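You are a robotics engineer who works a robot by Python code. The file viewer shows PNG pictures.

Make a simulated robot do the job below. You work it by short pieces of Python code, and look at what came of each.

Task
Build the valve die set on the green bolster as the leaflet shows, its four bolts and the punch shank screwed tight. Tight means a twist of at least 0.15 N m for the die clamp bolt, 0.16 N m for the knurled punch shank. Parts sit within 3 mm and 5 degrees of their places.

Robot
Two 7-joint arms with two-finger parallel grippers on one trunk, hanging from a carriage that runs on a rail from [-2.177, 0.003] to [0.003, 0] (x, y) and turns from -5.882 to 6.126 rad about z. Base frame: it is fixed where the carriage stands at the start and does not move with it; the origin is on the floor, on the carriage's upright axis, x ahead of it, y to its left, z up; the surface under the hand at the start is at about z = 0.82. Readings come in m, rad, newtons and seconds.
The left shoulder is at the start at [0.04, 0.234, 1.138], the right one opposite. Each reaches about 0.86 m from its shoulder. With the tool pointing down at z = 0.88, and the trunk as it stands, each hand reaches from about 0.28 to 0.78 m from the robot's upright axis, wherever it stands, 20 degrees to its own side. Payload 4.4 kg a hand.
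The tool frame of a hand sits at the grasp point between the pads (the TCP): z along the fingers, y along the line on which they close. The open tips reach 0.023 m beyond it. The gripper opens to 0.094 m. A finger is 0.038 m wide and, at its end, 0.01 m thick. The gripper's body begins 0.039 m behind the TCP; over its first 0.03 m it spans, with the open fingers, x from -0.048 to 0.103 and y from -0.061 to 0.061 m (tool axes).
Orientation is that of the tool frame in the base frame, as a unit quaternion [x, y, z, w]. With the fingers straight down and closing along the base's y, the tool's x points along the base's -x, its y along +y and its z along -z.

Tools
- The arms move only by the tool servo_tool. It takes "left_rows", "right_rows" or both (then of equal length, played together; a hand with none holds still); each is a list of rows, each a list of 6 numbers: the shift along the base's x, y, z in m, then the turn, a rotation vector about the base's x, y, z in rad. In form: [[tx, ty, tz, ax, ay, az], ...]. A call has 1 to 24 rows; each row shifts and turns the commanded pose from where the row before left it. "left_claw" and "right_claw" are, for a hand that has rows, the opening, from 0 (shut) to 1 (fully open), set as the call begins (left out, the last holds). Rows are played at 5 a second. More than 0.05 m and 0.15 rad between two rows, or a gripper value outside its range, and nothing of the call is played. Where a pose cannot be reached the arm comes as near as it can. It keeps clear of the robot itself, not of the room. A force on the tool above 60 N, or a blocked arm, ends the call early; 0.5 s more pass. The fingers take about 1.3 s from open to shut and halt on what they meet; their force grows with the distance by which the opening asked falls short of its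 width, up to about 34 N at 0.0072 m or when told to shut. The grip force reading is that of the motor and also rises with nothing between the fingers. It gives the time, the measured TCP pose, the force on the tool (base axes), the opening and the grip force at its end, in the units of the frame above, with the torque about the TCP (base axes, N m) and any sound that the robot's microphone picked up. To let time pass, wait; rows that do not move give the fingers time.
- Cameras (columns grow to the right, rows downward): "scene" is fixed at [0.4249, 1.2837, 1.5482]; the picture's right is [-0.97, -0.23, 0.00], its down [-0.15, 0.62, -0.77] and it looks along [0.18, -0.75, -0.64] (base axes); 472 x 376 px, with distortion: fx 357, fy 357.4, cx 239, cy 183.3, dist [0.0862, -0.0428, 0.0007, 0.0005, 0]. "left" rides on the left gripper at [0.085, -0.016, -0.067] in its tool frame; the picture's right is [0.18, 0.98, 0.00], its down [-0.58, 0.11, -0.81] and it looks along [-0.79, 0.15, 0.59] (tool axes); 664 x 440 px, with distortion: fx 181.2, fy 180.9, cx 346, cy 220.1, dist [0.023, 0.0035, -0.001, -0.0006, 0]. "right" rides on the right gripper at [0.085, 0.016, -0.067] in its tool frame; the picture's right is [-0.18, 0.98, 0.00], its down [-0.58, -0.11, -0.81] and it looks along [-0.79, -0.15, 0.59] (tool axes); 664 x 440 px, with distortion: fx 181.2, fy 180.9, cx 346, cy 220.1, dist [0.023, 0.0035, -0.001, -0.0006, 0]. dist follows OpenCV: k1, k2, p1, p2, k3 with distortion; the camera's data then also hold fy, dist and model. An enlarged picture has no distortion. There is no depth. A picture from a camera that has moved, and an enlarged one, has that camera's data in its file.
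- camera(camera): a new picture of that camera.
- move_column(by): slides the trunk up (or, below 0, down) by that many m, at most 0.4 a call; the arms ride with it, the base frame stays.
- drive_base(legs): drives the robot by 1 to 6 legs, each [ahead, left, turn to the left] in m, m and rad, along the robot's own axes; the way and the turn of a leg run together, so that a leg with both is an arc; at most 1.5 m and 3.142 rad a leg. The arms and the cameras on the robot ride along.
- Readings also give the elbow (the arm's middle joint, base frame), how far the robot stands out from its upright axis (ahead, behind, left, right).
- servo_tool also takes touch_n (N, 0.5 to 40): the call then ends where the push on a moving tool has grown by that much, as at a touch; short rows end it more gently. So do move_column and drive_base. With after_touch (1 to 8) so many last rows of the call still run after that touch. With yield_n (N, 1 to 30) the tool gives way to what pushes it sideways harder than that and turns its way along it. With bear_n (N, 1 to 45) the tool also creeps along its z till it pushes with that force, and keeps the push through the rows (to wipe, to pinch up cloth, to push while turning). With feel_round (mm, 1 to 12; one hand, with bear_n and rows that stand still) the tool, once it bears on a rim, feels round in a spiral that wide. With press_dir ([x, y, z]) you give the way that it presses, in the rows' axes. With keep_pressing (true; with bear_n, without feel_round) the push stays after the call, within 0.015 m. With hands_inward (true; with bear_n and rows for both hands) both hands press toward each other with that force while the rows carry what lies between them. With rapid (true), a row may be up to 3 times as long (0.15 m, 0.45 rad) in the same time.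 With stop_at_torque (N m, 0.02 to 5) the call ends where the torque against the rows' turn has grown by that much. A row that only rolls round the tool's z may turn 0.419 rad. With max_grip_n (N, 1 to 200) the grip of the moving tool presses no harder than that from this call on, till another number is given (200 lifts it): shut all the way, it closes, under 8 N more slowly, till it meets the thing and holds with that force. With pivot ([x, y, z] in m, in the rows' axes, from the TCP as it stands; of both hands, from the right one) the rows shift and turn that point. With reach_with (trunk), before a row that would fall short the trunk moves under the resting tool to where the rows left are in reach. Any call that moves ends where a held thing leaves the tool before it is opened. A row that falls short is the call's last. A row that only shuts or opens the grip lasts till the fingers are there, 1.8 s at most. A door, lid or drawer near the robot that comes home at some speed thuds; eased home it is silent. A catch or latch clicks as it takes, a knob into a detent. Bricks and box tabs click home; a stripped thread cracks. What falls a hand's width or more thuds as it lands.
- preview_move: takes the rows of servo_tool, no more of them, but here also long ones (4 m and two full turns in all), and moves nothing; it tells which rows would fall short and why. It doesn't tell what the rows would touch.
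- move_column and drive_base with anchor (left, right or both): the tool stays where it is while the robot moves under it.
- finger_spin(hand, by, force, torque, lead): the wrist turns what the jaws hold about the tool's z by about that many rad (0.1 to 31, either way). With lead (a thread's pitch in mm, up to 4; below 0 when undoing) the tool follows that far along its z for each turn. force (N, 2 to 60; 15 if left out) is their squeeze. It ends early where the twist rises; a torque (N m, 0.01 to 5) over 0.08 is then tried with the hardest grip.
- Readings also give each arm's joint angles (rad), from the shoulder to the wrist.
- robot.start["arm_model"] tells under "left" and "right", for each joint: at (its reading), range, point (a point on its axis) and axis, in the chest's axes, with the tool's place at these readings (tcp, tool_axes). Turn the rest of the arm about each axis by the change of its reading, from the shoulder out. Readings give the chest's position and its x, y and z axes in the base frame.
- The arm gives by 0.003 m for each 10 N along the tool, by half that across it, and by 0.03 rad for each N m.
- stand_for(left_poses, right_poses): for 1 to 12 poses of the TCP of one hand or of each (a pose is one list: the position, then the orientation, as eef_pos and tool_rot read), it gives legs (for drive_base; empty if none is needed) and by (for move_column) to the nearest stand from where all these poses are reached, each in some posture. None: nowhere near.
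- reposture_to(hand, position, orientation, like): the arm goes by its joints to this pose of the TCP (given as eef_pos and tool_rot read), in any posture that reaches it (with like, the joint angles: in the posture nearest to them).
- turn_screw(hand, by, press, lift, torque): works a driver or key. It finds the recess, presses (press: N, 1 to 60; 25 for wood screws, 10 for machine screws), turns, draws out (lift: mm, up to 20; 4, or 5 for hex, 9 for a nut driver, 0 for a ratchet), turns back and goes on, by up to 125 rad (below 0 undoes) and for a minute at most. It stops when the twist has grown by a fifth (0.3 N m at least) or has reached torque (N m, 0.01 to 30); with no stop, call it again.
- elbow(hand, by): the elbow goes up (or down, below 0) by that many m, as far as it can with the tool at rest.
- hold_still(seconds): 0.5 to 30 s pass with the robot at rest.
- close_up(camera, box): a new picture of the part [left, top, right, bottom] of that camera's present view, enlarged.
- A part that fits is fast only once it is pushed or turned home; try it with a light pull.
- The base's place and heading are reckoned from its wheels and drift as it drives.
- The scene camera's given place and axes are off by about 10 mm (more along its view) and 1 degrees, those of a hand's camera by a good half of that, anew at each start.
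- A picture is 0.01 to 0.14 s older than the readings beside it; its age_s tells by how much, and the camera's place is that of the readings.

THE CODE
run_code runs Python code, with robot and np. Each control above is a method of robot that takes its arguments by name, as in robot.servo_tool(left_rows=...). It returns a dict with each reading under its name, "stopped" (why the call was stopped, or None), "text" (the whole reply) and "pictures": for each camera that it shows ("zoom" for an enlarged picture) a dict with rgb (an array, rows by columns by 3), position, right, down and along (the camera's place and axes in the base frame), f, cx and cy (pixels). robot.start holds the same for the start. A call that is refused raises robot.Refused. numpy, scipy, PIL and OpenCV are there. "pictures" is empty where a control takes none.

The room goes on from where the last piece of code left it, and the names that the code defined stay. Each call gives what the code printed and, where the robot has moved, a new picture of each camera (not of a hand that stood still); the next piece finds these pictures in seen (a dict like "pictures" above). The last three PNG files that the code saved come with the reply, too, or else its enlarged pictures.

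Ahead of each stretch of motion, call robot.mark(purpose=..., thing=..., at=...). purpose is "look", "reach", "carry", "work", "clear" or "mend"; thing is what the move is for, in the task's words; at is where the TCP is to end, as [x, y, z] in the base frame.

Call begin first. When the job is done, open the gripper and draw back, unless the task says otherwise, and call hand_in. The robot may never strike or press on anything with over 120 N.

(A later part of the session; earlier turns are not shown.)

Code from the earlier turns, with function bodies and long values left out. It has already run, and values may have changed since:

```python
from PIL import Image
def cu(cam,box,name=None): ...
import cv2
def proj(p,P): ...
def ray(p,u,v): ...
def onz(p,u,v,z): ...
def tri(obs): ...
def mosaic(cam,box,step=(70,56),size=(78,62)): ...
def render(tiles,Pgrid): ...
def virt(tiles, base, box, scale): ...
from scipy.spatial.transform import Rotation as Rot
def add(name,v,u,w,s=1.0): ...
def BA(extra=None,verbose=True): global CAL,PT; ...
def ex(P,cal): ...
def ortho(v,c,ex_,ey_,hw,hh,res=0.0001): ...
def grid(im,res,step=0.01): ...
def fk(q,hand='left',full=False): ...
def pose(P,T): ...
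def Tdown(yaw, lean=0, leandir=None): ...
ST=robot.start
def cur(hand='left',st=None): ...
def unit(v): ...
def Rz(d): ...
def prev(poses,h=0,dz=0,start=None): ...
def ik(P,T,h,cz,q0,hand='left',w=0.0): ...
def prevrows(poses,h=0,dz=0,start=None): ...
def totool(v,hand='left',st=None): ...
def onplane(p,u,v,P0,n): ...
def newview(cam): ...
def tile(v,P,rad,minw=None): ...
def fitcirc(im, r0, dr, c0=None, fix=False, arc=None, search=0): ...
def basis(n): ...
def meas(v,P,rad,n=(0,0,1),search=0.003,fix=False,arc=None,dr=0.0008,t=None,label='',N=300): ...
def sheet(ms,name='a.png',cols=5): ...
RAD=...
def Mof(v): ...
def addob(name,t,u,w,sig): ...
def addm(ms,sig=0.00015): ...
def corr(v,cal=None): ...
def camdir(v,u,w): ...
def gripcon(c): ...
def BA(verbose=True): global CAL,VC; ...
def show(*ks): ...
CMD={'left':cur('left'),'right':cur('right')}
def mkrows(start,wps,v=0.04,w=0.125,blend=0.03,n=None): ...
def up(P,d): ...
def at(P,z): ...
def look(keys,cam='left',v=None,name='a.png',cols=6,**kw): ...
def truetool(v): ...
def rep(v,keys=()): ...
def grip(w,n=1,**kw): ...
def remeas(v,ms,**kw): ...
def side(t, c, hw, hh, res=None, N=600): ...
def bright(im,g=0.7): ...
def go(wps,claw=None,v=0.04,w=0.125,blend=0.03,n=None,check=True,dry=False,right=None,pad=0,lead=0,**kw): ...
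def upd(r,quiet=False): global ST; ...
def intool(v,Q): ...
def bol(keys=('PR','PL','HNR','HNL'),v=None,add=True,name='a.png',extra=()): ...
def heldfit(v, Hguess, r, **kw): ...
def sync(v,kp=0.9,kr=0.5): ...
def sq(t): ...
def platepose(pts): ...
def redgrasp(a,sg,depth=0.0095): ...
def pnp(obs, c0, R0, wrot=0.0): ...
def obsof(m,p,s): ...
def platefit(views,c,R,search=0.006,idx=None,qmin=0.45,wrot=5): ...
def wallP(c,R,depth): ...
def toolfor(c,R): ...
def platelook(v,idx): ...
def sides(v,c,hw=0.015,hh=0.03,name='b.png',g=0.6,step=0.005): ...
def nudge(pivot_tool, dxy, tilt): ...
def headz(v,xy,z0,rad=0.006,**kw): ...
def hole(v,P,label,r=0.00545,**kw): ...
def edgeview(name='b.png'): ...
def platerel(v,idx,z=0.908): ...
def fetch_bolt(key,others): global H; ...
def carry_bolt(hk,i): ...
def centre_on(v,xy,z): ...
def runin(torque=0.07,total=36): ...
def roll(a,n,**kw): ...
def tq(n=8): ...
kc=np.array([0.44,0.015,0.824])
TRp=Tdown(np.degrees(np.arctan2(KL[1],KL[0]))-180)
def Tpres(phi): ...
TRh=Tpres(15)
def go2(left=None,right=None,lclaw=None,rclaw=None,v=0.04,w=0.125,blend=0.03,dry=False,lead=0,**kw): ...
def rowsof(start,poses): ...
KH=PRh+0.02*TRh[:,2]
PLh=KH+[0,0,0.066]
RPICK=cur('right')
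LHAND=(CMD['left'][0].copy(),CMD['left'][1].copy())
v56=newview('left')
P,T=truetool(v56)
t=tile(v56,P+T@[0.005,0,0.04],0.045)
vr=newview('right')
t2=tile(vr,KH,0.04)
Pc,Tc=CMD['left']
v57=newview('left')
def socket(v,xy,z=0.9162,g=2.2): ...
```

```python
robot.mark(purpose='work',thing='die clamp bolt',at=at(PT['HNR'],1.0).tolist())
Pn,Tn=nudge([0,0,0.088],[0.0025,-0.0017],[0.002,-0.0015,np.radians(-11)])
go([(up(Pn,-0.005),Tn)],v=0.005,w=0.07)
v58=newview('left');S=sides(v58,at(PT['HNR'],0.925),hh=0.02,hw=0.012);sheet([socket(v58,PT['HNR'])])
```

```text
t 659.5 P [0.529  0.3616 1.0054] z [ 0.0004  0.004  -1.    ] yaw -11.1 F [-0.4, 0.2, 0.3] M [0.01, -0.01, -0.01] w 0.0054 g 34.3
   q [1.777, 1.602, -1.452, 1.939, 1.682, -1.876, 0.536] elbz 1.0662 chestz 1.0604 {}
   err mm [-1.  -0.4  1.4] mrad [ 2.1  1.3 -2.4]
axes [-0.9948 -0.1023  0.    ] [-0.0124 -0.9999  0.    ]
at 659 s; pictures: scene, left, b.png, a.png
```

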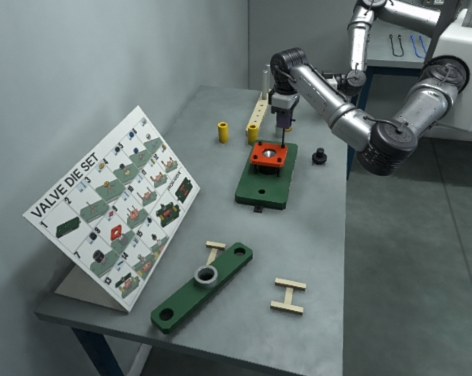

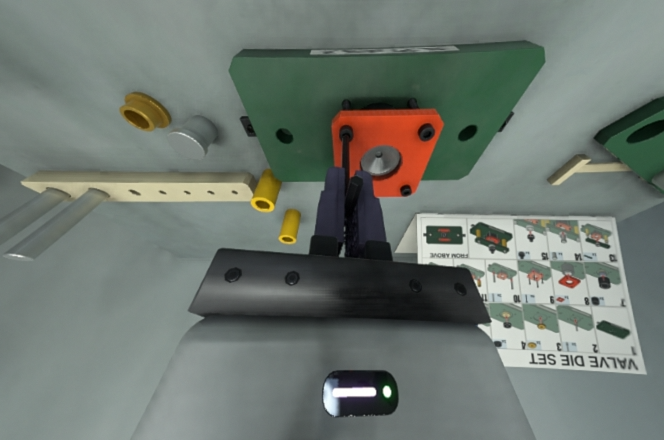

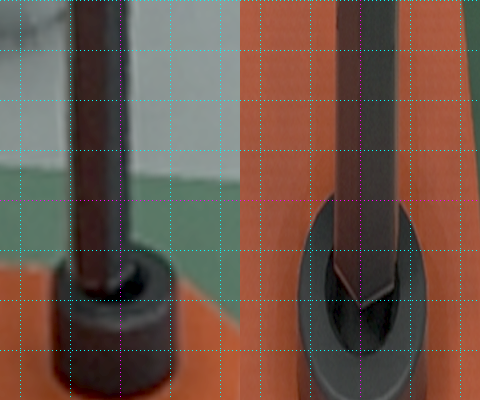

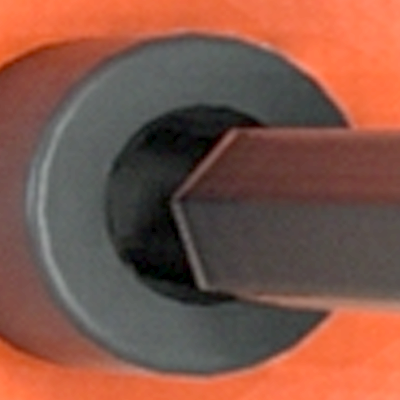

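```python
Pn,Tn=nudge([0,0,0.088],[-0.0009,0.0003],[0,0,0])
go([(up(Pn,-0.001),Tn)],n=1)
z0=cur()[0][2]
r=upd(robot.servo_tool(left_rows=[[0.]*6]*3,bear_n=8,feel_round=2.5));print(r['stopped'],'sank',cur()[0][2]-z0)
v59=newview('left');S=sides(v59,at(PT['HNR'],0.925),hh=0.02,hw=0.012)
```

```text
t 660.0 P [0.528  0.3623 1.0035] z [ 0.0004  0.004  -1.    ] yaw -11.0 F [-0.4, 0.3, 0.6] M [-0.04, 0.01, 0.0] w 0.0054 g 33.8
   q [1.775, 1.604, -1.454, 1.944, 1.682, -1.874, 0.538] elbz 1.0669 chestz 1.0604 {}
   err mm [-1.1 -0.   0.5] mrad [ 2.1  1.3 -0.4]
t 677.0 P [0.5285 0.365  0.9973] z [-0.0034 -0.0137 -0.9999] yaw -11.5 F [-3.4, -1.6, 8.3] M [-0.11, 0.3, 0.0] w 0.0055 g 34.6
   q [1.689, 1.62, -1.388, 1.943, 1.689, -1.848, 0.518] elbz 1.0666 chestz 1.0604 {'left_mean force': [-0.49, 0.45, 7.68], 'the left tool went since the first touch': [-0.0012, 0.0031, -0.0058]}
None sank -0.006200000000000094
axes [-0.9948 -0.1023  0.    ] [-0.058  -0.9983  0.    ]
at 677 s; pictures: scene, left, b.png
```

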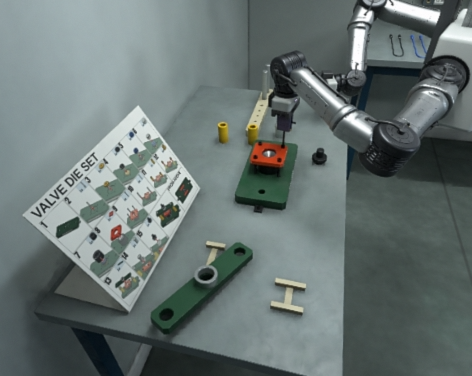

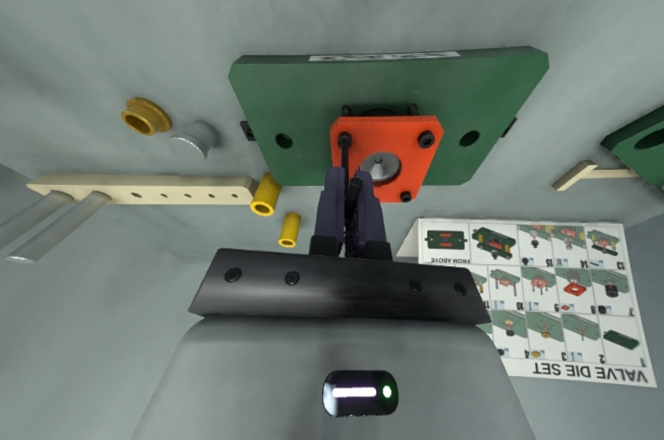

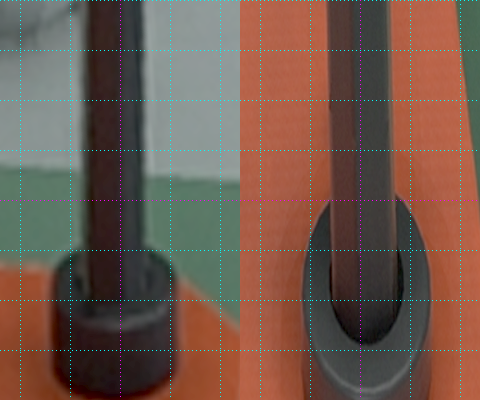

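```python
r=roll(0.04,14,stop_at_torque=0.4);print(r['stopped']);print([l for l in r['text'].split('\n') if not l.startswith(('left_','right_','chest','trunk','robot','stands'))])
v60=newview('left');S=sides(v60,at(PT['HNR'],0.925),hh=0.02,hw=0.012)
```

```text
t 679.7 P [0.5282 0.3635 0.9981] z [ 0.0002 -0.0082 -1.    ] yaw -25.3 F [0.0, -2.1, -0.1] M [0.02, -0.02, 0.17] w 0.0055 g 34.2
   q [1.674, 1.616, -1.372, 1.944, 1.684, -1.848, 0.279] elbz 1.0666 chestz 1.0603 {'stopped in row 8 (left hand)': 'the torque grew by the amount asked; the commanded pose is now the measured one'}
stopped in row 8 (left hand): the torque grew by the amount asked; the commanded pose is now the measured one
['clock: 679.7', "left joints allow a turn about the tool's z of: [3.142, -2.618]", 'stopped in row 8 (left hand): the torque grew by the amount asked; the commanded pose is now the measured one']
axes [-0.9948 -0.1023  0.    ] [-0.2779 -0.9606  0.    ]
at 680 s; pictures: scene, left, b.png
```

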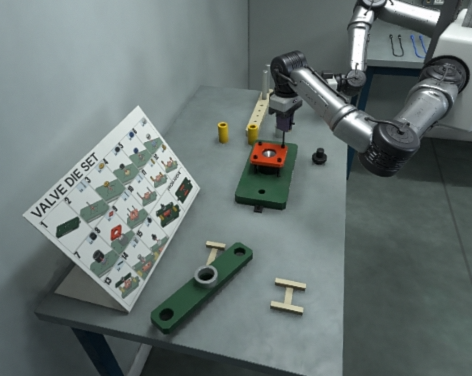

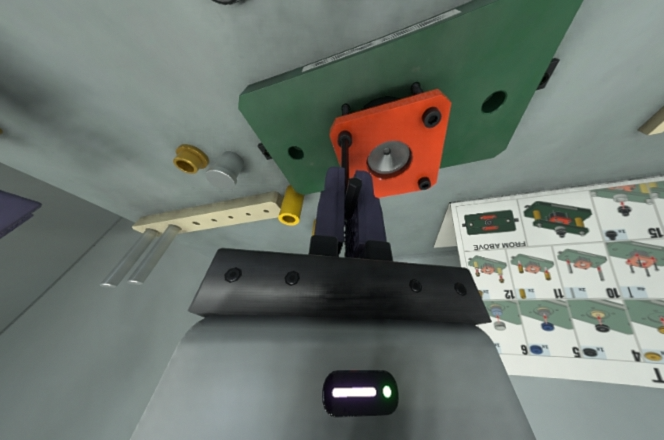

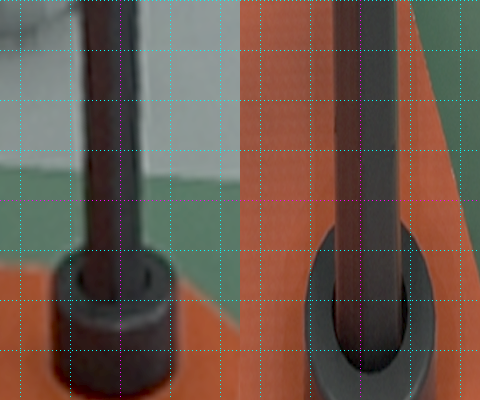

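```python
def key_to(hk,psi,look=True):
    P,T=cur();CMD['left']=(P,T);y0=np.degrees(np.arctan2(-T[1,0],-T[0,0]))
    robot.mark(purpose='carry',thing='hex key',at=at(PT[hk],1.008).tolist())
    Tb=Rz(2.0)@T
    go([(up(P,0.001),Tb),(up(P,0.012),Tb),(at(P,1.022),Tdown(y0+2)),(at(PT[hk],1.022),Tdown(psi)),(at(PT[hk],1.008),Tdown(psi))],v=0.02,w=0.04,blend=0.008)
    v=newview('left');S=sides(v,at(PT[hk],0.925),hh=0.02,hw=0.012);return v
v61=key_to('HFL',-7);sheet([socket(v61,PT[k]) for k in('HFL','HNR','HFR')])
```

```text
t 682.8 P [0.5993 0.4373 1.0084] z [ 0.0041  0.0017 -1.    ] yaw -7.3 F [0.7, 0.5, -0.4] M [0.03, 0.0, 0.0] w 0.0054 g 33.8
   q [1.635, 1.529, -1.321, 1.569, 1.569, -1.883, 0.288] elbz 1.0702 chestz 1.0604 {}
   err mm [-0.3  1.4  0.4] mrad [ 1.8 -4.1 -5.9]
axes [-0.9812 -0.1932  0.    ] [ 0.0232 -0.9997  0.    ]
at 683 s; pictures: scene, left, b.png, a.png
```

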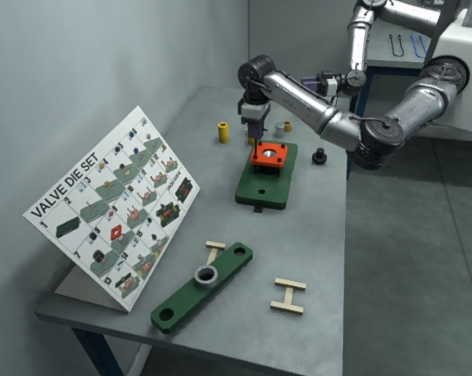

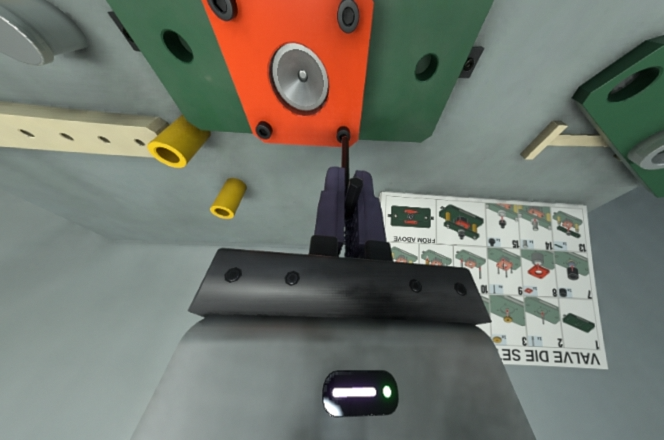

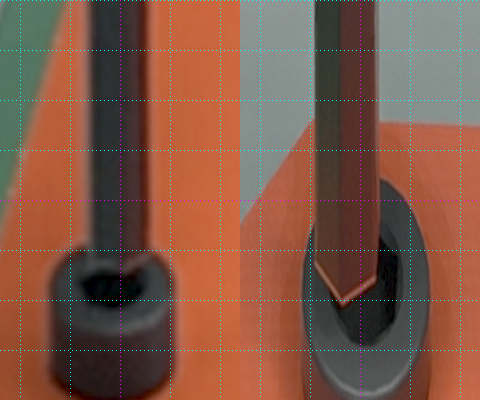

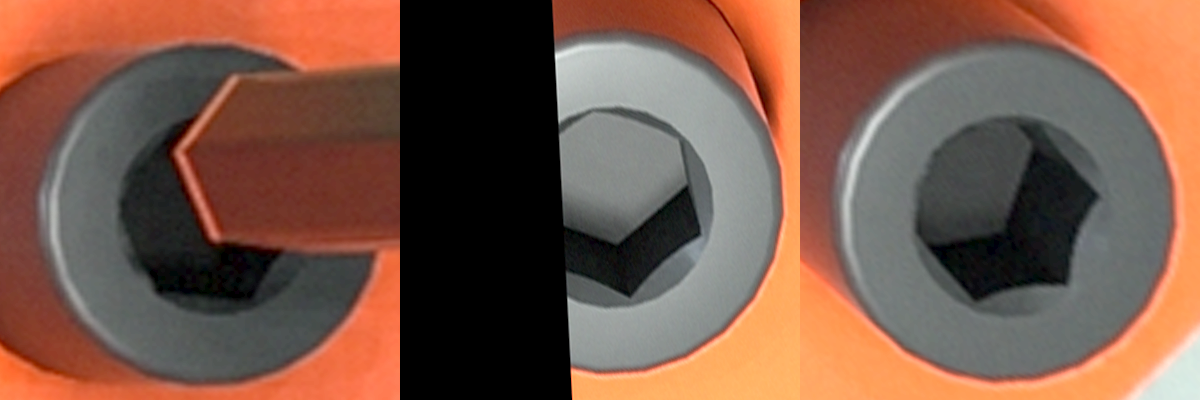

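```python
robot.mark(purpose='work',thing='die clamp bolt',at=at(PT['HFL'],0.998).tolist())
Pn,Tn=nudge([0,0,0.088],[0.0008,-0.0015],[0,0,0]);go([(up(Pn,-0.002),Tn)],n=2)
v62=newview('left');S=sides(v62,at(PT['HFL'],0.925),hh=0.02,hw=0.012)
```

```text
t 683.5 P [0.6007 0.4362 1.0055] z [ 0.0041  0.0017 -1.    ] yaw -7.3 F [0.3, 0.4, 0.6] M [0.0, 0.01, -0.01] w 0.0054 g 33.8
   q [1.63, 1.529, -1.323, 1.567, 1.569, -1.874, 0.29] elbz 1.0702 chestz 1.0604 {}
   err mm [ 0.3  1.8 -0.5] mrad [ 1.8 -4.1 -5.9]
axes [-0.9812 -0.1932  0.    ] [ 0.0256 -0.9997  0.    ]
at 684 s; pictures: scene, b.png
```

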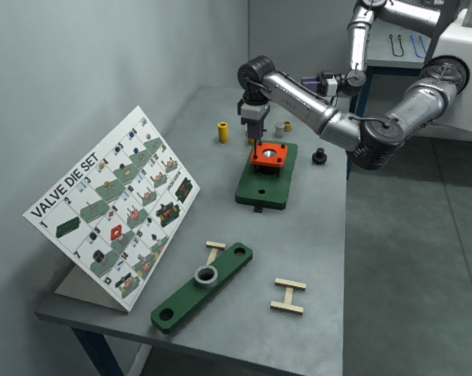

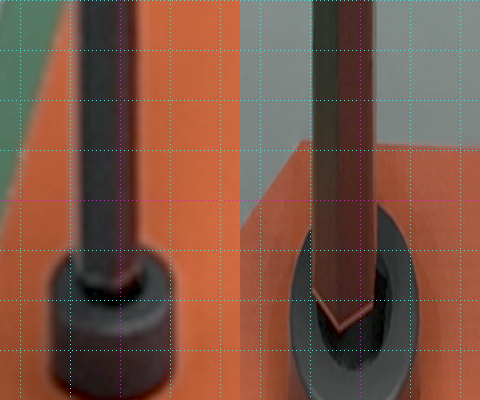

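```python
def key_in(dxy,dz=0.0095):
    Pn,Tn=nudge([0,0,0.088],dxy,[0,0,0])
    go([(up(Pn,-0.0005),Tn),(at(Pn,0.9975),Tn)],v=0.0025,blend=0.0003,touch_n=7)
    if cur()[0][2]>1.0008:
        r=upd(robot.servo_tool(left_rows=[[0.]*6]*3,bear_n=8,feel_round=2.0))
    print('z',cur()[0][2]);return cur()[0][2]<1.0008
def key_tight(n=14):
    y0=cur()[1];r=roll(0.04,n,stop_at_torque=0.4);print(r['stopped'],'turned deg',Rot.from_matrix(cur()[1]@y0.T).as_rotvec()[2]*57.3);return r
if key_in([-0.0002,-0.001]): key_tight()
v63=newview('left');S=sides(v63,at(PT['HFL'],0.925),hh=0.02,hw=0.012)
```

```text
t 684.9 P [0.5998 0.4352 0.9976] z [ 0.006  -0.0004 -1.    ] yaw -7.3 F [-1.0, -0.5, 2.2] M [-0.06, 0.02, 0.02] w 0.0054 g 34.1
   q [1.616, 1.536, -1.33, 1.578, 1.571, -1.854, 0.293] elbz 1.0676 chestz 1.0604 {}
   err mm [-0.4  1.8  0.1] mrad [-0.4 -6.  -5.9]
z 0.9976
t 688.2 P [0.6    0.4348 0.9976] z [ 0.0035  0.0075 -1.    ] yaw -22.3 F [-1.1, -0.7, 0.9] M [0.03, 0.0, 0.14] w 0.0055 g 34.1
   q [1.602, 1.532, -1.314, 1.578, 1.567, -1.857, 0.033] elbz 1.069 chestz 1.0604 {'stopped in row 8 (left hand)': 'the torque grew by the amount asked; the commanded pose is now the measured one'}
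stopped in row 8 (left hand): the torque grew by the amount asked; the commanded pose is now the measured one turned deg -14.921289208528517
axes [-0.9812 -0.1932  0.    ] [-0.2039 -0.979   0.    ]
at 688 s; pictures: scene, left, b.png
```

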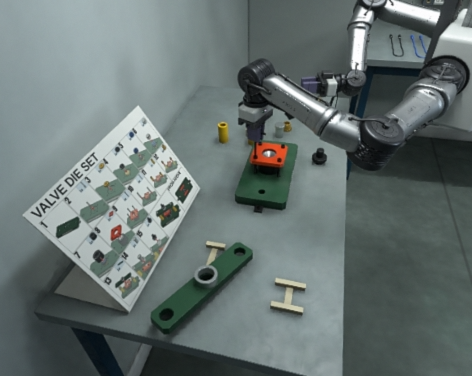

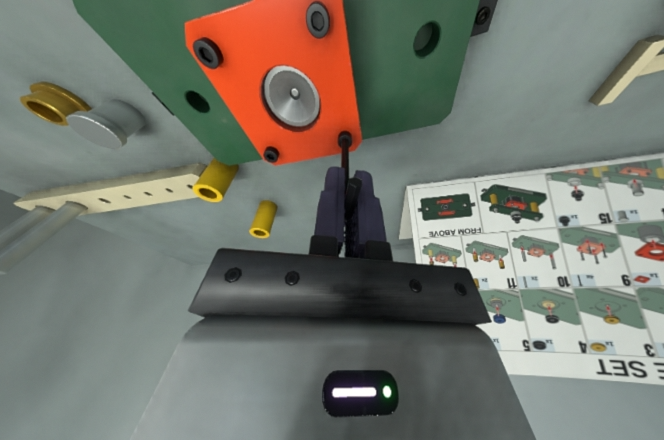

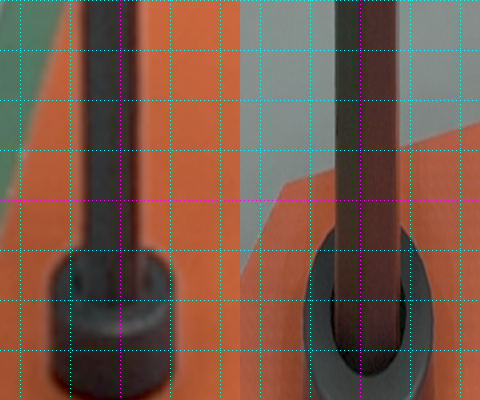

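```python
v64=key_to('HFR',10)
```

```text
t 692.2 P [0.6005 0.3633 1.0077] z [-0.0017 -0.0042 -1.    ] yaw 9.8 F [-0.3, 0.3, 0.5] M [-0.04, -0.01, -0.04] w 0.0054 g 34.1
   q [1.581, 1.445, -1.264, 1.677, 1.611, -1.885, 0.784] elbz 1.0709 chestz 1.0604 {}
   err mm [ 0.7 -0.6 -0.3] mrad [-4.2  1.6 -4.3]
axes [-0.9839 -0.1786  0.    ] [ 0.3154 -0.949   0.    ]
at 692 s; pictures: scene, left, b.png
```

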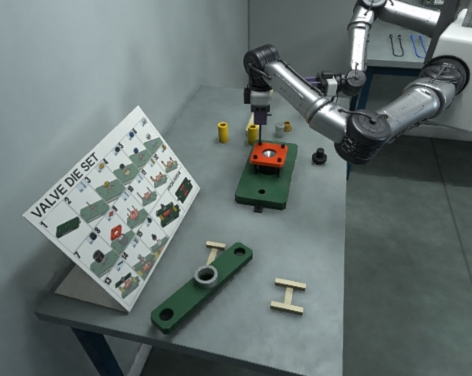

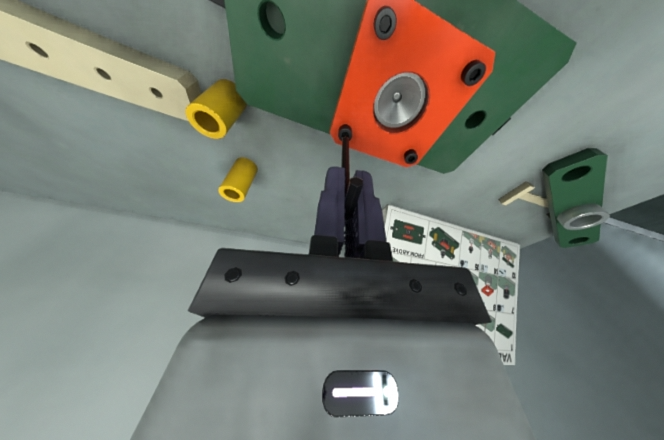

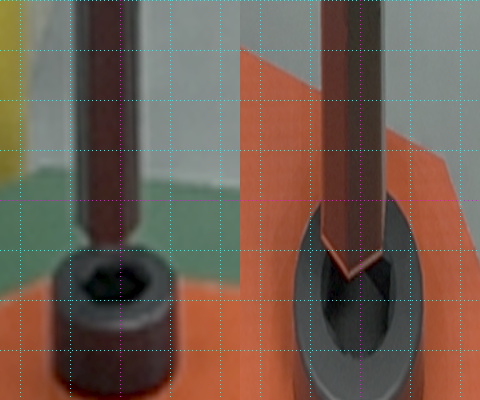

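```python
robot.mark(purpose='work',thing='die clamp bolt',at=at(PT['HFR'],0.998).tolist())
ok=key_in([-0.00045,-0.0007])
if ok:
    r=key_tight(24)
    if r['stopped']:
        v65=key_to('HNL',-10);sheet([socket(v65,PT[k]) for k in('HNL','HFR','HNR')])
```

```text
t 693.7 P [0.6001 0.3632 0.9984] z [-0.0017 -0.0042 -1.    ] yaw 9.6 F [0.0, -0.1, 1.0] M [-0.02, -0.01, -0.01] w 0.0054 g 34.6
   q [1.56, 1.456, -1.271, 1.689, 1.607, -1.855, 0.785] elbz 1.068 chestz 1.0604 {}
   err mm [ 0.8 -0.   0.9] mrad [-4.2  1.6 -6.3]
z 0.9984
t 699.4 P [0.6004 0.3628 0.9983] z [ 0.0024  0.0015 -1.    ] yaw -25.5 F [0.3, 0.6, -0.7] M [0.02, 0.0, 0.12] w 0.0055 g 34.0
   q [1.531, 1.452, -1.239, 1.691, 1.599, -1.862, 0.173] elbz 1.065 chestz 1.0604 {'stopped in row 17 (left hand)': 'the torque grew by the amount asked; the commanded pose is now the measured one'}
stopped in row 17 (left hand): the torque grew by the amount asked; the commanded pose is now the measured one turned deg -35.18644526679995
t 702.2 P [0.5268 0.437  1.0088] z [-0.0042 -0.0016 -1.    ] yaw -10.2 F [-0.3, -0.1, 0.1] M [-0.04, 0.02, 0.02] w 0.0054 g 34.4
   q [1.517, 1.709, -1.203, 1.822, 1.662, -1.876, 0.33] elbz 1.0727 chestz 1.0604 {}
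   err mm [-0.8  1.1  0.8] mrad [-1.6  4.2 -3.7]
axes [-0.9938 -0.1109  0.    ] [-0.0246 -0.9997  0.    ]
at 702 s; pictures: scene, left, b.png, a.png
```

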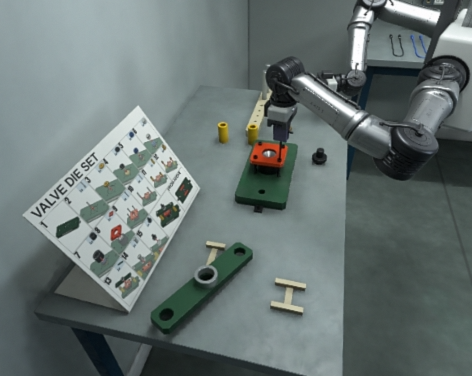

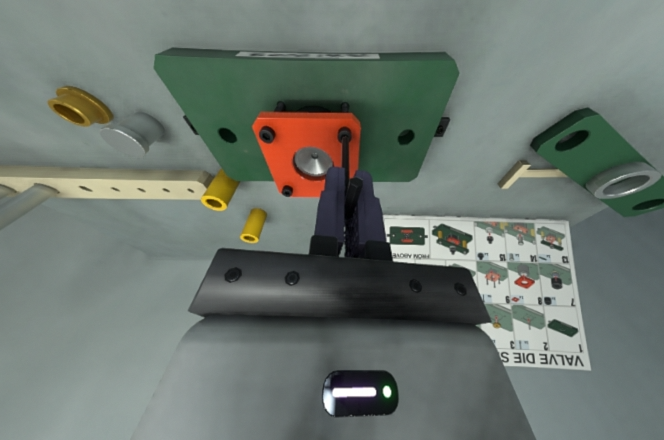

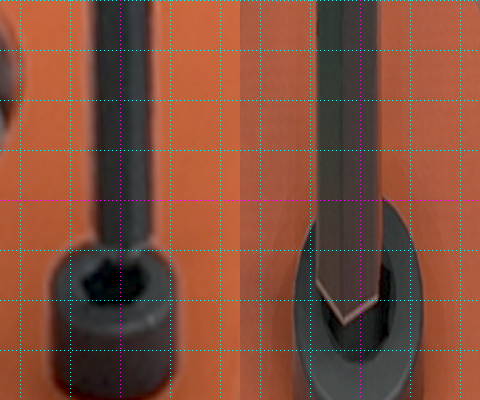

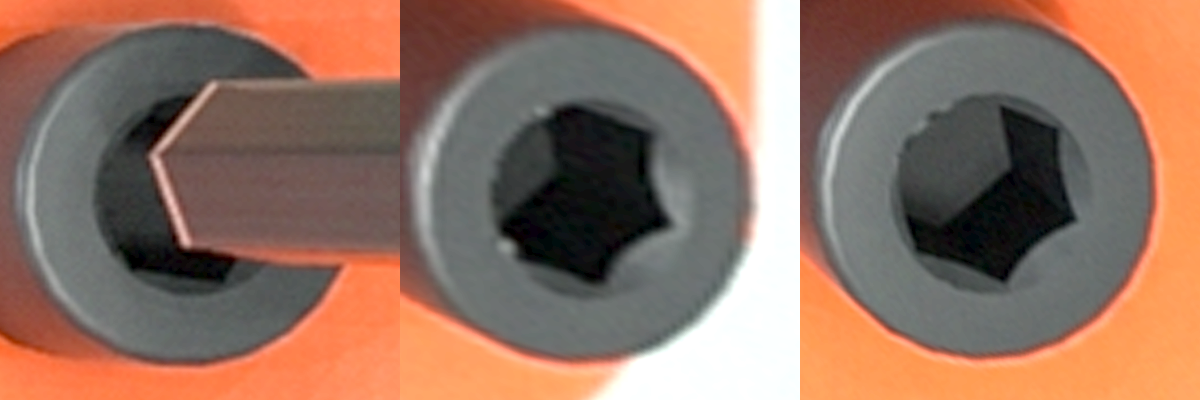

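```python
robot.mark(purpose='work',thing='die clamp bolt',at=at(PT['HNL'],0.998).tolist())
ok=key_in([0.0009,-0.0008])
if ok: r=key_tight(16)
v66=newview('left');S=sides(v66,at(PT['HNL'],0.925),hh=0.02,hw=0.012);sheet([socket(v66,PT[k]) for k in('HFR','HNR','HFL')])
```

```text
t 703.8 P [0.5278 0.4357 0.9989] z [-0.0042 -0.0016 -1.    ] yaw -10.2 F [-0.2, 0.4, 0.1] M [0.0, -0.01, 0.01] w 0.0054 g 34.0
   q [1.501, 1.714, -1.22, 1.829, 1.658, -1.843, 0.33] elbz 1.0698 chestz 1.0604 {}
   err mm [-0.7  0.6  1.4] mrad [-1.6  4.2 -3.7]
z 0.9989
t 706.5 P [0.5278 0.4355 0.9989] z [-0.0031  0.0047 -1.    ] yaw -23.4 F [-0.2, 0.0, -0.3] M [0.03, 0.0, 0.18] w 0.0055 g 34.1
   q [1.489, 1.712, -1.21, 1.833, 1.653, -1.843, 0.099] elbz 1.074 chestz 1.0604 {'stopped in row 7 (left hand)': 'the torque grew by the amount asked; the commanded pose is now the measured one'}
stopped in row 7 (left hand): the torque grew by the amount asked; the commanded pose is now the measured one turned deg -13.218163567197225
axes [-0.9938 -0.1109  0.    ] [-0.2335 -0.9724  0.    ]
at 707 s; pictures: scene, left, b.png, a.png
```

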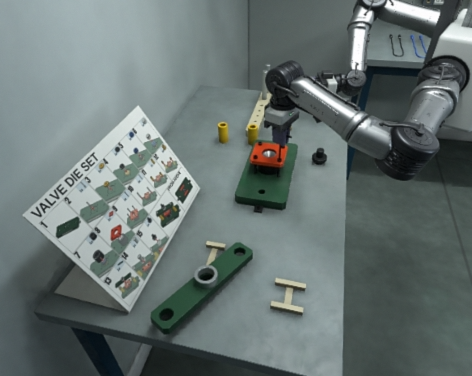

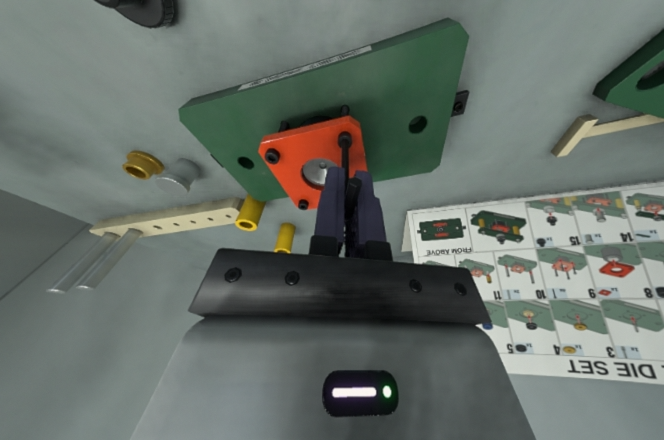

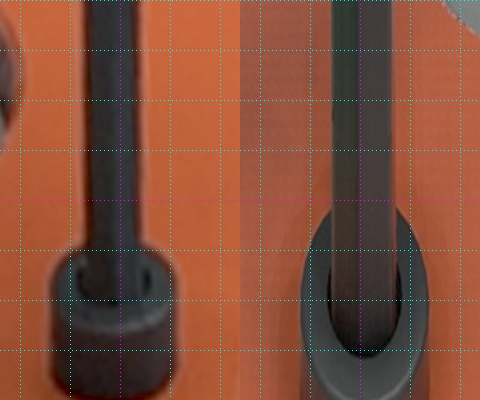

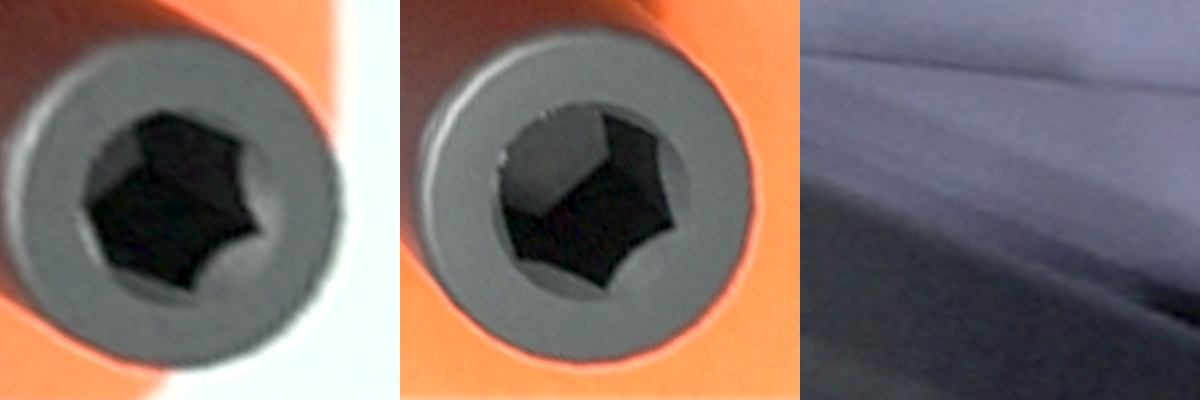

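```python
P,T=cur();CMD['left']=(P,T);Tb=Rz(2.0)@T
robot.mark(purpose='carry',thing='hex key',at=LHAND[0].tolist())
go([(up(P,0.001),Tb),(up(P,0.014),Tb)],v=0.007,w=0.04,blend=0.001)
Ph_=np.array([0.509,0.0411,1.0258])
go([(at(P,1.026)+[0.002,-0.03,0],Tdown(-25)),(Ph_+0.04*TRh[:,2]+[0,0.05,0],Tdown(-72)),(Ph_+0.035*TRh[:,2],Tdown(-75)),(Ph_,Tdown(-75))],blend=0.02)
vr=newview('right');t2=tile(vr,KH,0.04);v67=newview('left');P,T=truetool(v67);t=tile(v67,P+T@[0.005,0,0.04],0.045)
Image.fromarray(np.hstack([cv2.resize(bright(t['rgb']),(679,450)),cv2.resize(bright(t2['rgb']),(679,450))])).save('a.png')
```

```text
t 708.0 P [0.5272 0.4355 1.0115] z [-0.0032  0.0047 -1.    ] yaw -21.8 F [-0.7, -0.5, 0.6] M [-0.01, -0.02, -0.01] w 0.0054 g 34.0
   q [1.497, 1.703, -1.176, 1.82, 1.66, -1.885, 0.129] elbz 1.0705 chestz 1.0604 {}
   err mm [-0.6  0.  -1.4] mrad [ 0.  -0.1 -6.3]
t 711.3 P [0.5091 0.0394 1.026 ] z [-0.0004  0.0028 -1.    ] yaw -75.1 F [0.2, 0.3, -0.1] M [0.0, 0.05, 0.04] w 0.0054 g 34.2
   q [1.73, 0.866, -1.384, 1.976, 1.792, -1.81, 0.211] elbz 1.1048 chestz 1.0573 {}
   err mm [ 0.1 -1.7  0.2] mrad [ 2.8  0.4 -2.4]
at 711 s; pictures: scene, left, a.png
```

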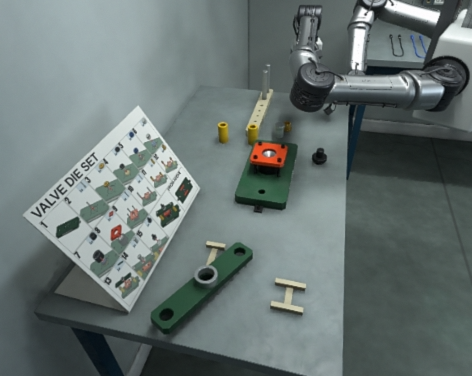

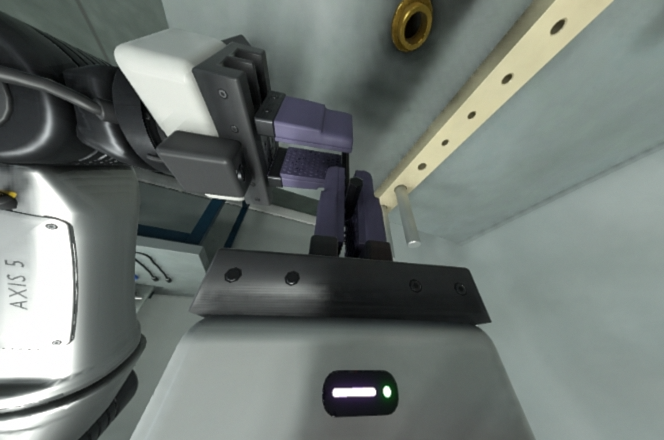

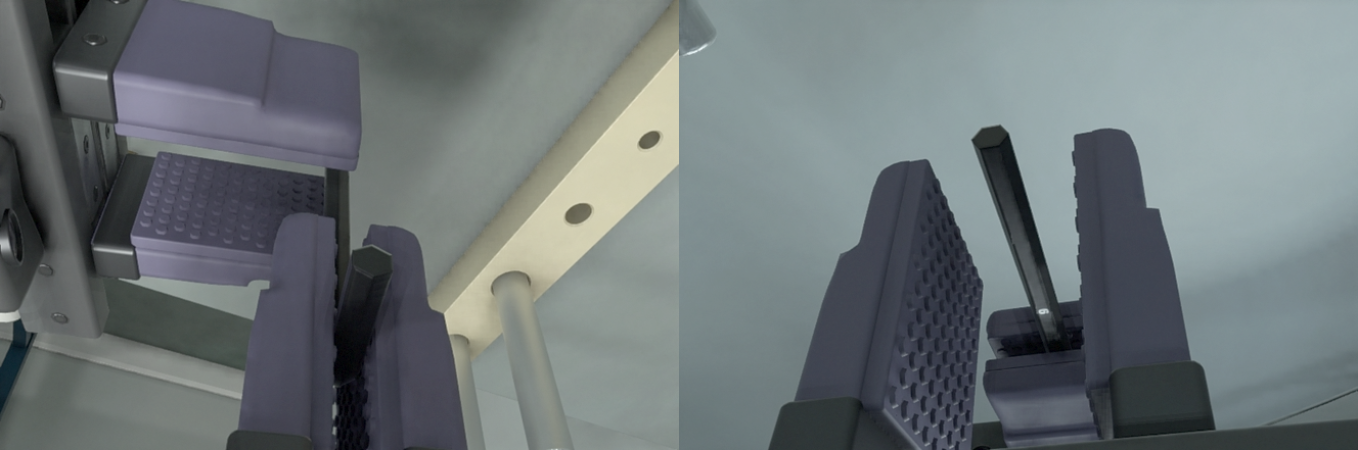

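```python
r=upd(robot.servo_tool(right_rows=[[0.]*6],right_claw=0.0),quiet=True);print(ST['right_grip_width'],ST['right_grasp_force'],ST['left_contact_force'])
assert 0.004<ST['right_grip_width']<0.008
robot.mark(purpose='clear',thing='hex key',at=up(CMD['left'][0],0.04).tolist())
go([(up(CMD['left'][0],0.038),None)],claw=0.036,lead=2,v=0.02)
robot.mark(purpose='carry',thing='hex key',at=RPICK[0].tolist())
go2(right=[(at(RPICK[0],0.9),TRp),(at(RPICK[0],0.851),TRp)],left=[([0.6,0.0,1.055],Tdown(-45)),(at(PT['pilB'],1.035),Tdown(-15)),(at(PT['pilB'],1.0),Tdown(-12))],blend=0.025)
go2(right=[(at(RPICK[0],0.8415),TRp)],v=0.004,touch_n=3)
vr=newview('right');t2=tile(vr,kc+[-0.01,0.02,0],0.035)
v68=newview('left');RAD.update(pilA=0.0085,pilB=0.0085);_,ms=look(['pilB','pilA'],v=v68,dr=0.0006)
sheet(ms+[sq(t2)])
```

```text
0.0056 34.4 [-0.6, 0.0, -0.2]
t 714.6 P [0.5099 0.0413 1.0647] z [-0.0032  0.0024 -1.    ] yaw -75.1 F [0.3, 0.5, 0.6] M [-0.04, 0.02, -0.01] w 0.0362 g 0.0
   q [1.834, 0.853, -1.424, 1.932, 1.866, -1.827, 0.195] elbz 1.1354 chestz 1.0607 {}
   err mm [0.9 0.2 0.9] mrad [ 2.4  3.2 -2.4]
left t 718.9 P [ 0.6651 -0.0512  0.9998] err [ 1.1 -0.7 -0.2] [ 0.  0. -3.] F [0.4, 0.1, 0.2] w 0.0362 q [1.745, 0.513, -1.58, 1.241, 1.688, -1.695, 0.899] elbow [0.4969, 0.2253, 1.1185]
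right t 718.9 P [0.4246 0.0394 0.8527] err [1.2 2.8 1.7] [ 3.7  2.5 -1. ] F [0.1, 0.2, 0.4] w 0.0056 q [1.408, -0.182, -1.541, 1.545, 1.414, -1.62, 2.358] elbow [0.3207, -0.2749, 1.0048]
right t 719.9 P [0.4231 0.0374 0.8434] err [-0.3  0.8  1.9] [-1.  -1.7 -2.8] F [-0.4, -0.2, 2.2] w 0.0056 q [1.398, -0.18, -1.553, 1.545, 1.4, -1.613, 2.356] elbow [0.3204, -0.2736, 0.995]
pilB [ 0.  -0.1]; pilA [ 0.1 -0.8];
at 720 s; pictures: scene, right, left, a.png
```

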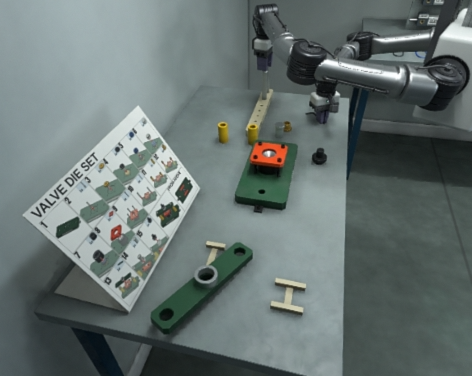

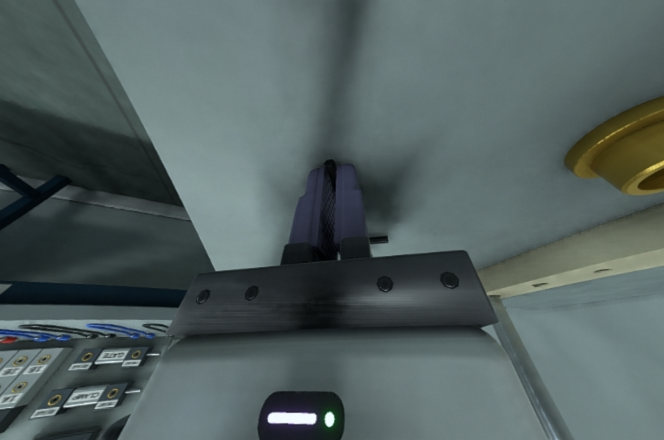

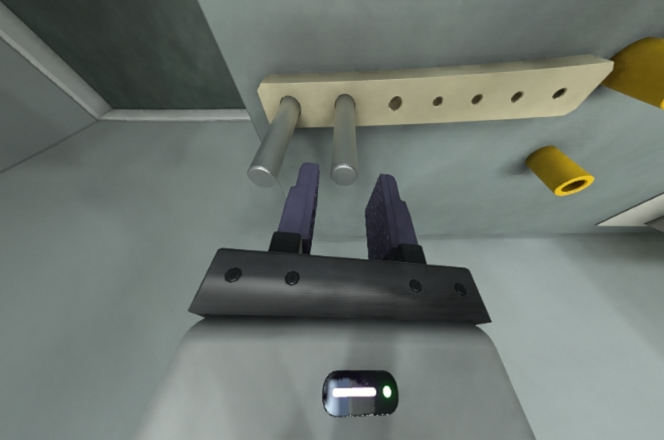

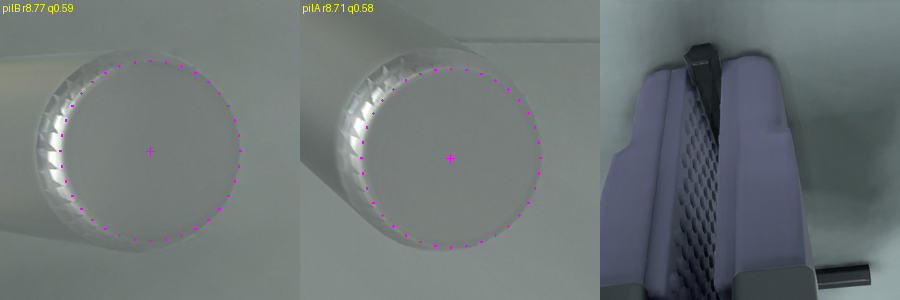

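```python
addm(ms);BA(False);rep(v68,['pilB']);sync(v68,kp=0.7,kr=0.5)
robot.mark(purpose='reach',thing='guide pillar',at=at(PT['pilB'],0.942).tolist())
Pr=CMD['right'][0]
go2(right=[(at(Pr,0.92),TRp),([0.34,-0.29,0.99],Tdown(-35))],left=[(at(PT['pilB'],0.942),Tdown(-12))],rclaw=0.03,lead=2,blend=0.03)
grip(0)
v69=newview('left');m1,H,H2=heldfit(v69,intool(v69,PT['pilB']),0.0087,dr=0.0005,search=0.002)
vs=newview('scene');t=tile(vs,kc,0.06);imk=grid(bright(ortho(corr(t),kc,[1,0,0],[0,-1,0],.06,.06,.0004)),.0004)[:300,:300]
sheet([m1,imk])
```

```text
cal [ 1.6361 -0.192  -3.1241  5.6815 -7.4886 -0.0258] g [ 0.1087  1.4621 -0.2124] rms 0.47 bad [('PR', 1, 2.7)]
true-cmd mm [ 1.6  0.8 -0.1] mrad [ 1.7 -1.  -3.6]
pilB [ 0.6639 -0.0505  0.9645] in tool [ 1.4 -1.2 35.4]
left t 723.9 P [ 0.6653 -0.0506  0.9418] err [ 1.4 -0.1 -0.2] [ 0.  0. -5.] F [0.8, 0.5, -0.6] w 0.0362 q [1.676, 0.531, -1.614, 1.281, 1.653, -1.607, 0.916] elbow [0.4989, 0.2271, 1.0903]
right t 723.9 P [ 0.3391 -0.2896  0.9921] err [-0.9  0.4  2.1] [ 4.3  7.  -6.7] F [0.7, 0.5, 0.3] w 0.0294 q [1.656, 0.71, -1.375, 2.1, 1.765, -1.751, 1.653] elbow [0.154, -0.549, 1.0884]
t 724.6 P [ 0.6652 -0.0509  0.942 ] z [ 0.002  -0.0002 -1.    ] yaw -12.3 F [-1.2, 0.5, 1.2] M [-0.03, 0.0, -0.01] w 0.0199 g 33.7
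   q [1.676, 0.531, -1.614, 1.283, 1.653, -1.606, 0.916] elbz 1.0903 chestz 1.0559 {'left_mean force': [-0.32, -0.43, -0.02]}
held in tool [  0.28   0.15 -22.24] r 8.89 q 0.78 by size [  2.12  -0.17 -23.21]
at 725 s; pictures: scene, right, left, a.png
```

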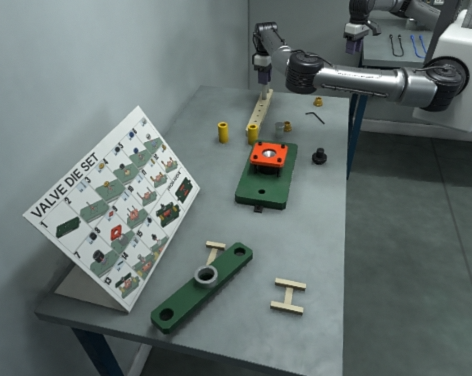

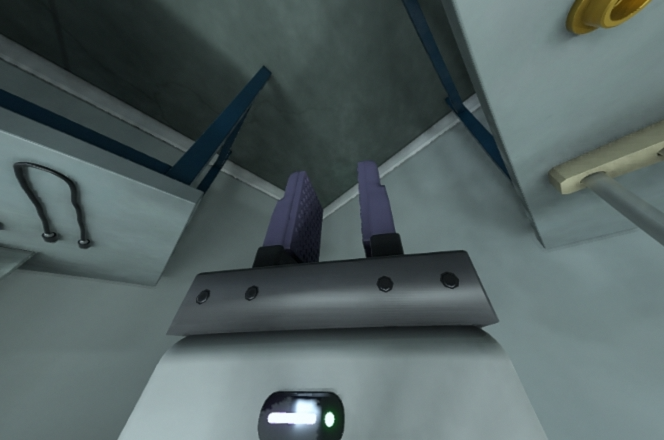

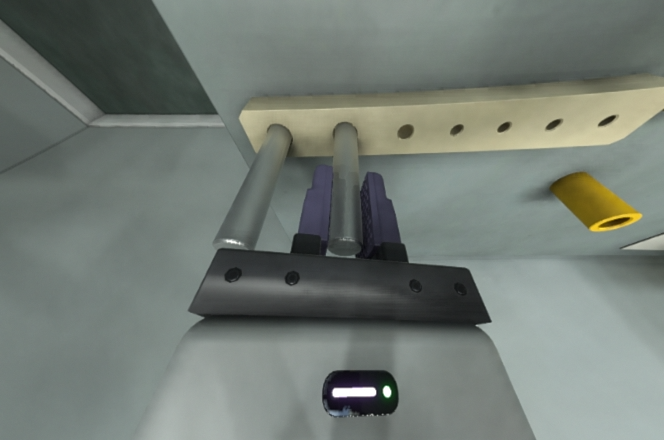

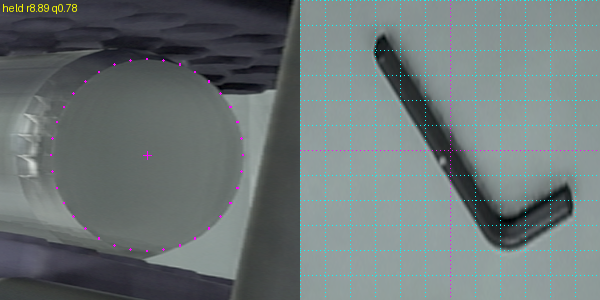

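```python
robot.mark(purpose='carry',thing='guide pillar',at=at(PT['PL'],0.941).tolist())
p0=CMD['left'][0];T=Tdown(-5);tgt=at(PT['PL']-T@H,0.976)
go([(at(p0,1.005),Tdown(-12)),([0.625,0.12,1.04],Tdown(-10)),([0.57,0.31,1.052],T),(at(tgt,1.052),T),(tgt,T)],blend=0.025)
v70=newview('left');S=sides(v70,at(PT['PL'],0.885),hh=0.05,hw=0.02)
```

```text
Traceback (most recent call last):
  File "code110", line 4, in <module>
    go([(at(p0,1.005),Tdown(-12)),([0.625,0.12,1.04],Tdown(-10)),([0.57,0.31,1.052],T),(at(tgt,1.052),T),(tgt,T)],blend=0.025)
    ~~^^^^^^^^^^^^^^^^^^^^^^^^^^^^^^^^^^^^^^^^^^^^^^^^^^^^^^^^^^^^^^^^^^^^^^^^^^^^^^^^^^^^^^^^^^^^^^^^^^^^^^^^^^^^^^^^^^^^^^^^
  File "code21", line 13, in go
    if 'every row is in reach' not in t: raise RuntimeError(t)
                                         ^^^^^^^^^^^^^^^^^^^^^
RuntimeError: left hand would fall short: row 16, 17 (row 16: joint 6 at its end (1 is at the shoulder); short by 0.027 m and 0.0 rad; another posture of the arm reaches the last pose; with reach_with the robot looks for a place from which the rows are in reach)
at 725 s; pictures: scene
```

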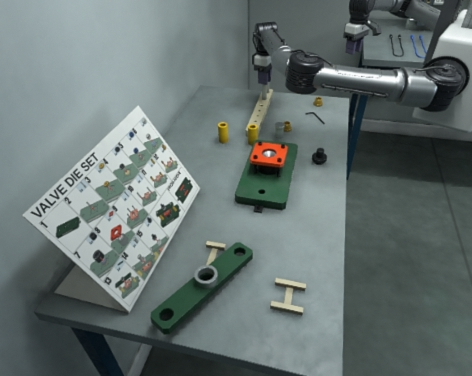

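```python
def column(by):
    r=upd(robot.move_column(by=by))
    for h in('left','right'): CMD[h]=(CMD[h][0]+[0,0,by],CMD[h][1])
    return r
column(0.07)
go([([0.625,0.12,1.04],Tdown(-10)),([0.57,0.31,1.052],T),(at(tgt,1.052),T),(tgt,T)],blend=0.025)
v70=newview('left');S=sides(v70,at(PT['PL'],0.885),hh=0.05,hw=0.02)
```

```text
t 726.0 P [ 0.6632 -0.0502  1.0114] z [ 0.0002  0.002  -1.    ] yaw -12.2 F [-0.4, 0.3, -3.2] M [0.02, -0.04, 0.01] w 0.0199 g 34.3
   q [1.672, 0.531, -1.618, 1.285, 1.651, -1.6, 0.918] elbz 1.1635 chestz 1.1285 {}
t 730.1 P [0.5634 0.5124 0.9762] z [ 0.0038 -0.0042 -1.    ] yaw -5.2 F [-0.1, -0.7, -3.5] M [0.02, 0.01, -0.01] w 0.0199 g 34.2
   q [1.707, 1.714, -1.655, 1.574, 1.553, -1.62, 0.147] elbz 1.1199 chestz 1.1286 {}
   err mm [-0.5 -2.3  0.2] mrad [-4.2 -3.8 -2.8]
axes [-0.9858 -0.1677  0.    ] [ 0.0842 -0.9964  0.    ]
at 730 s; pictures: scene, right, left, b.png
```

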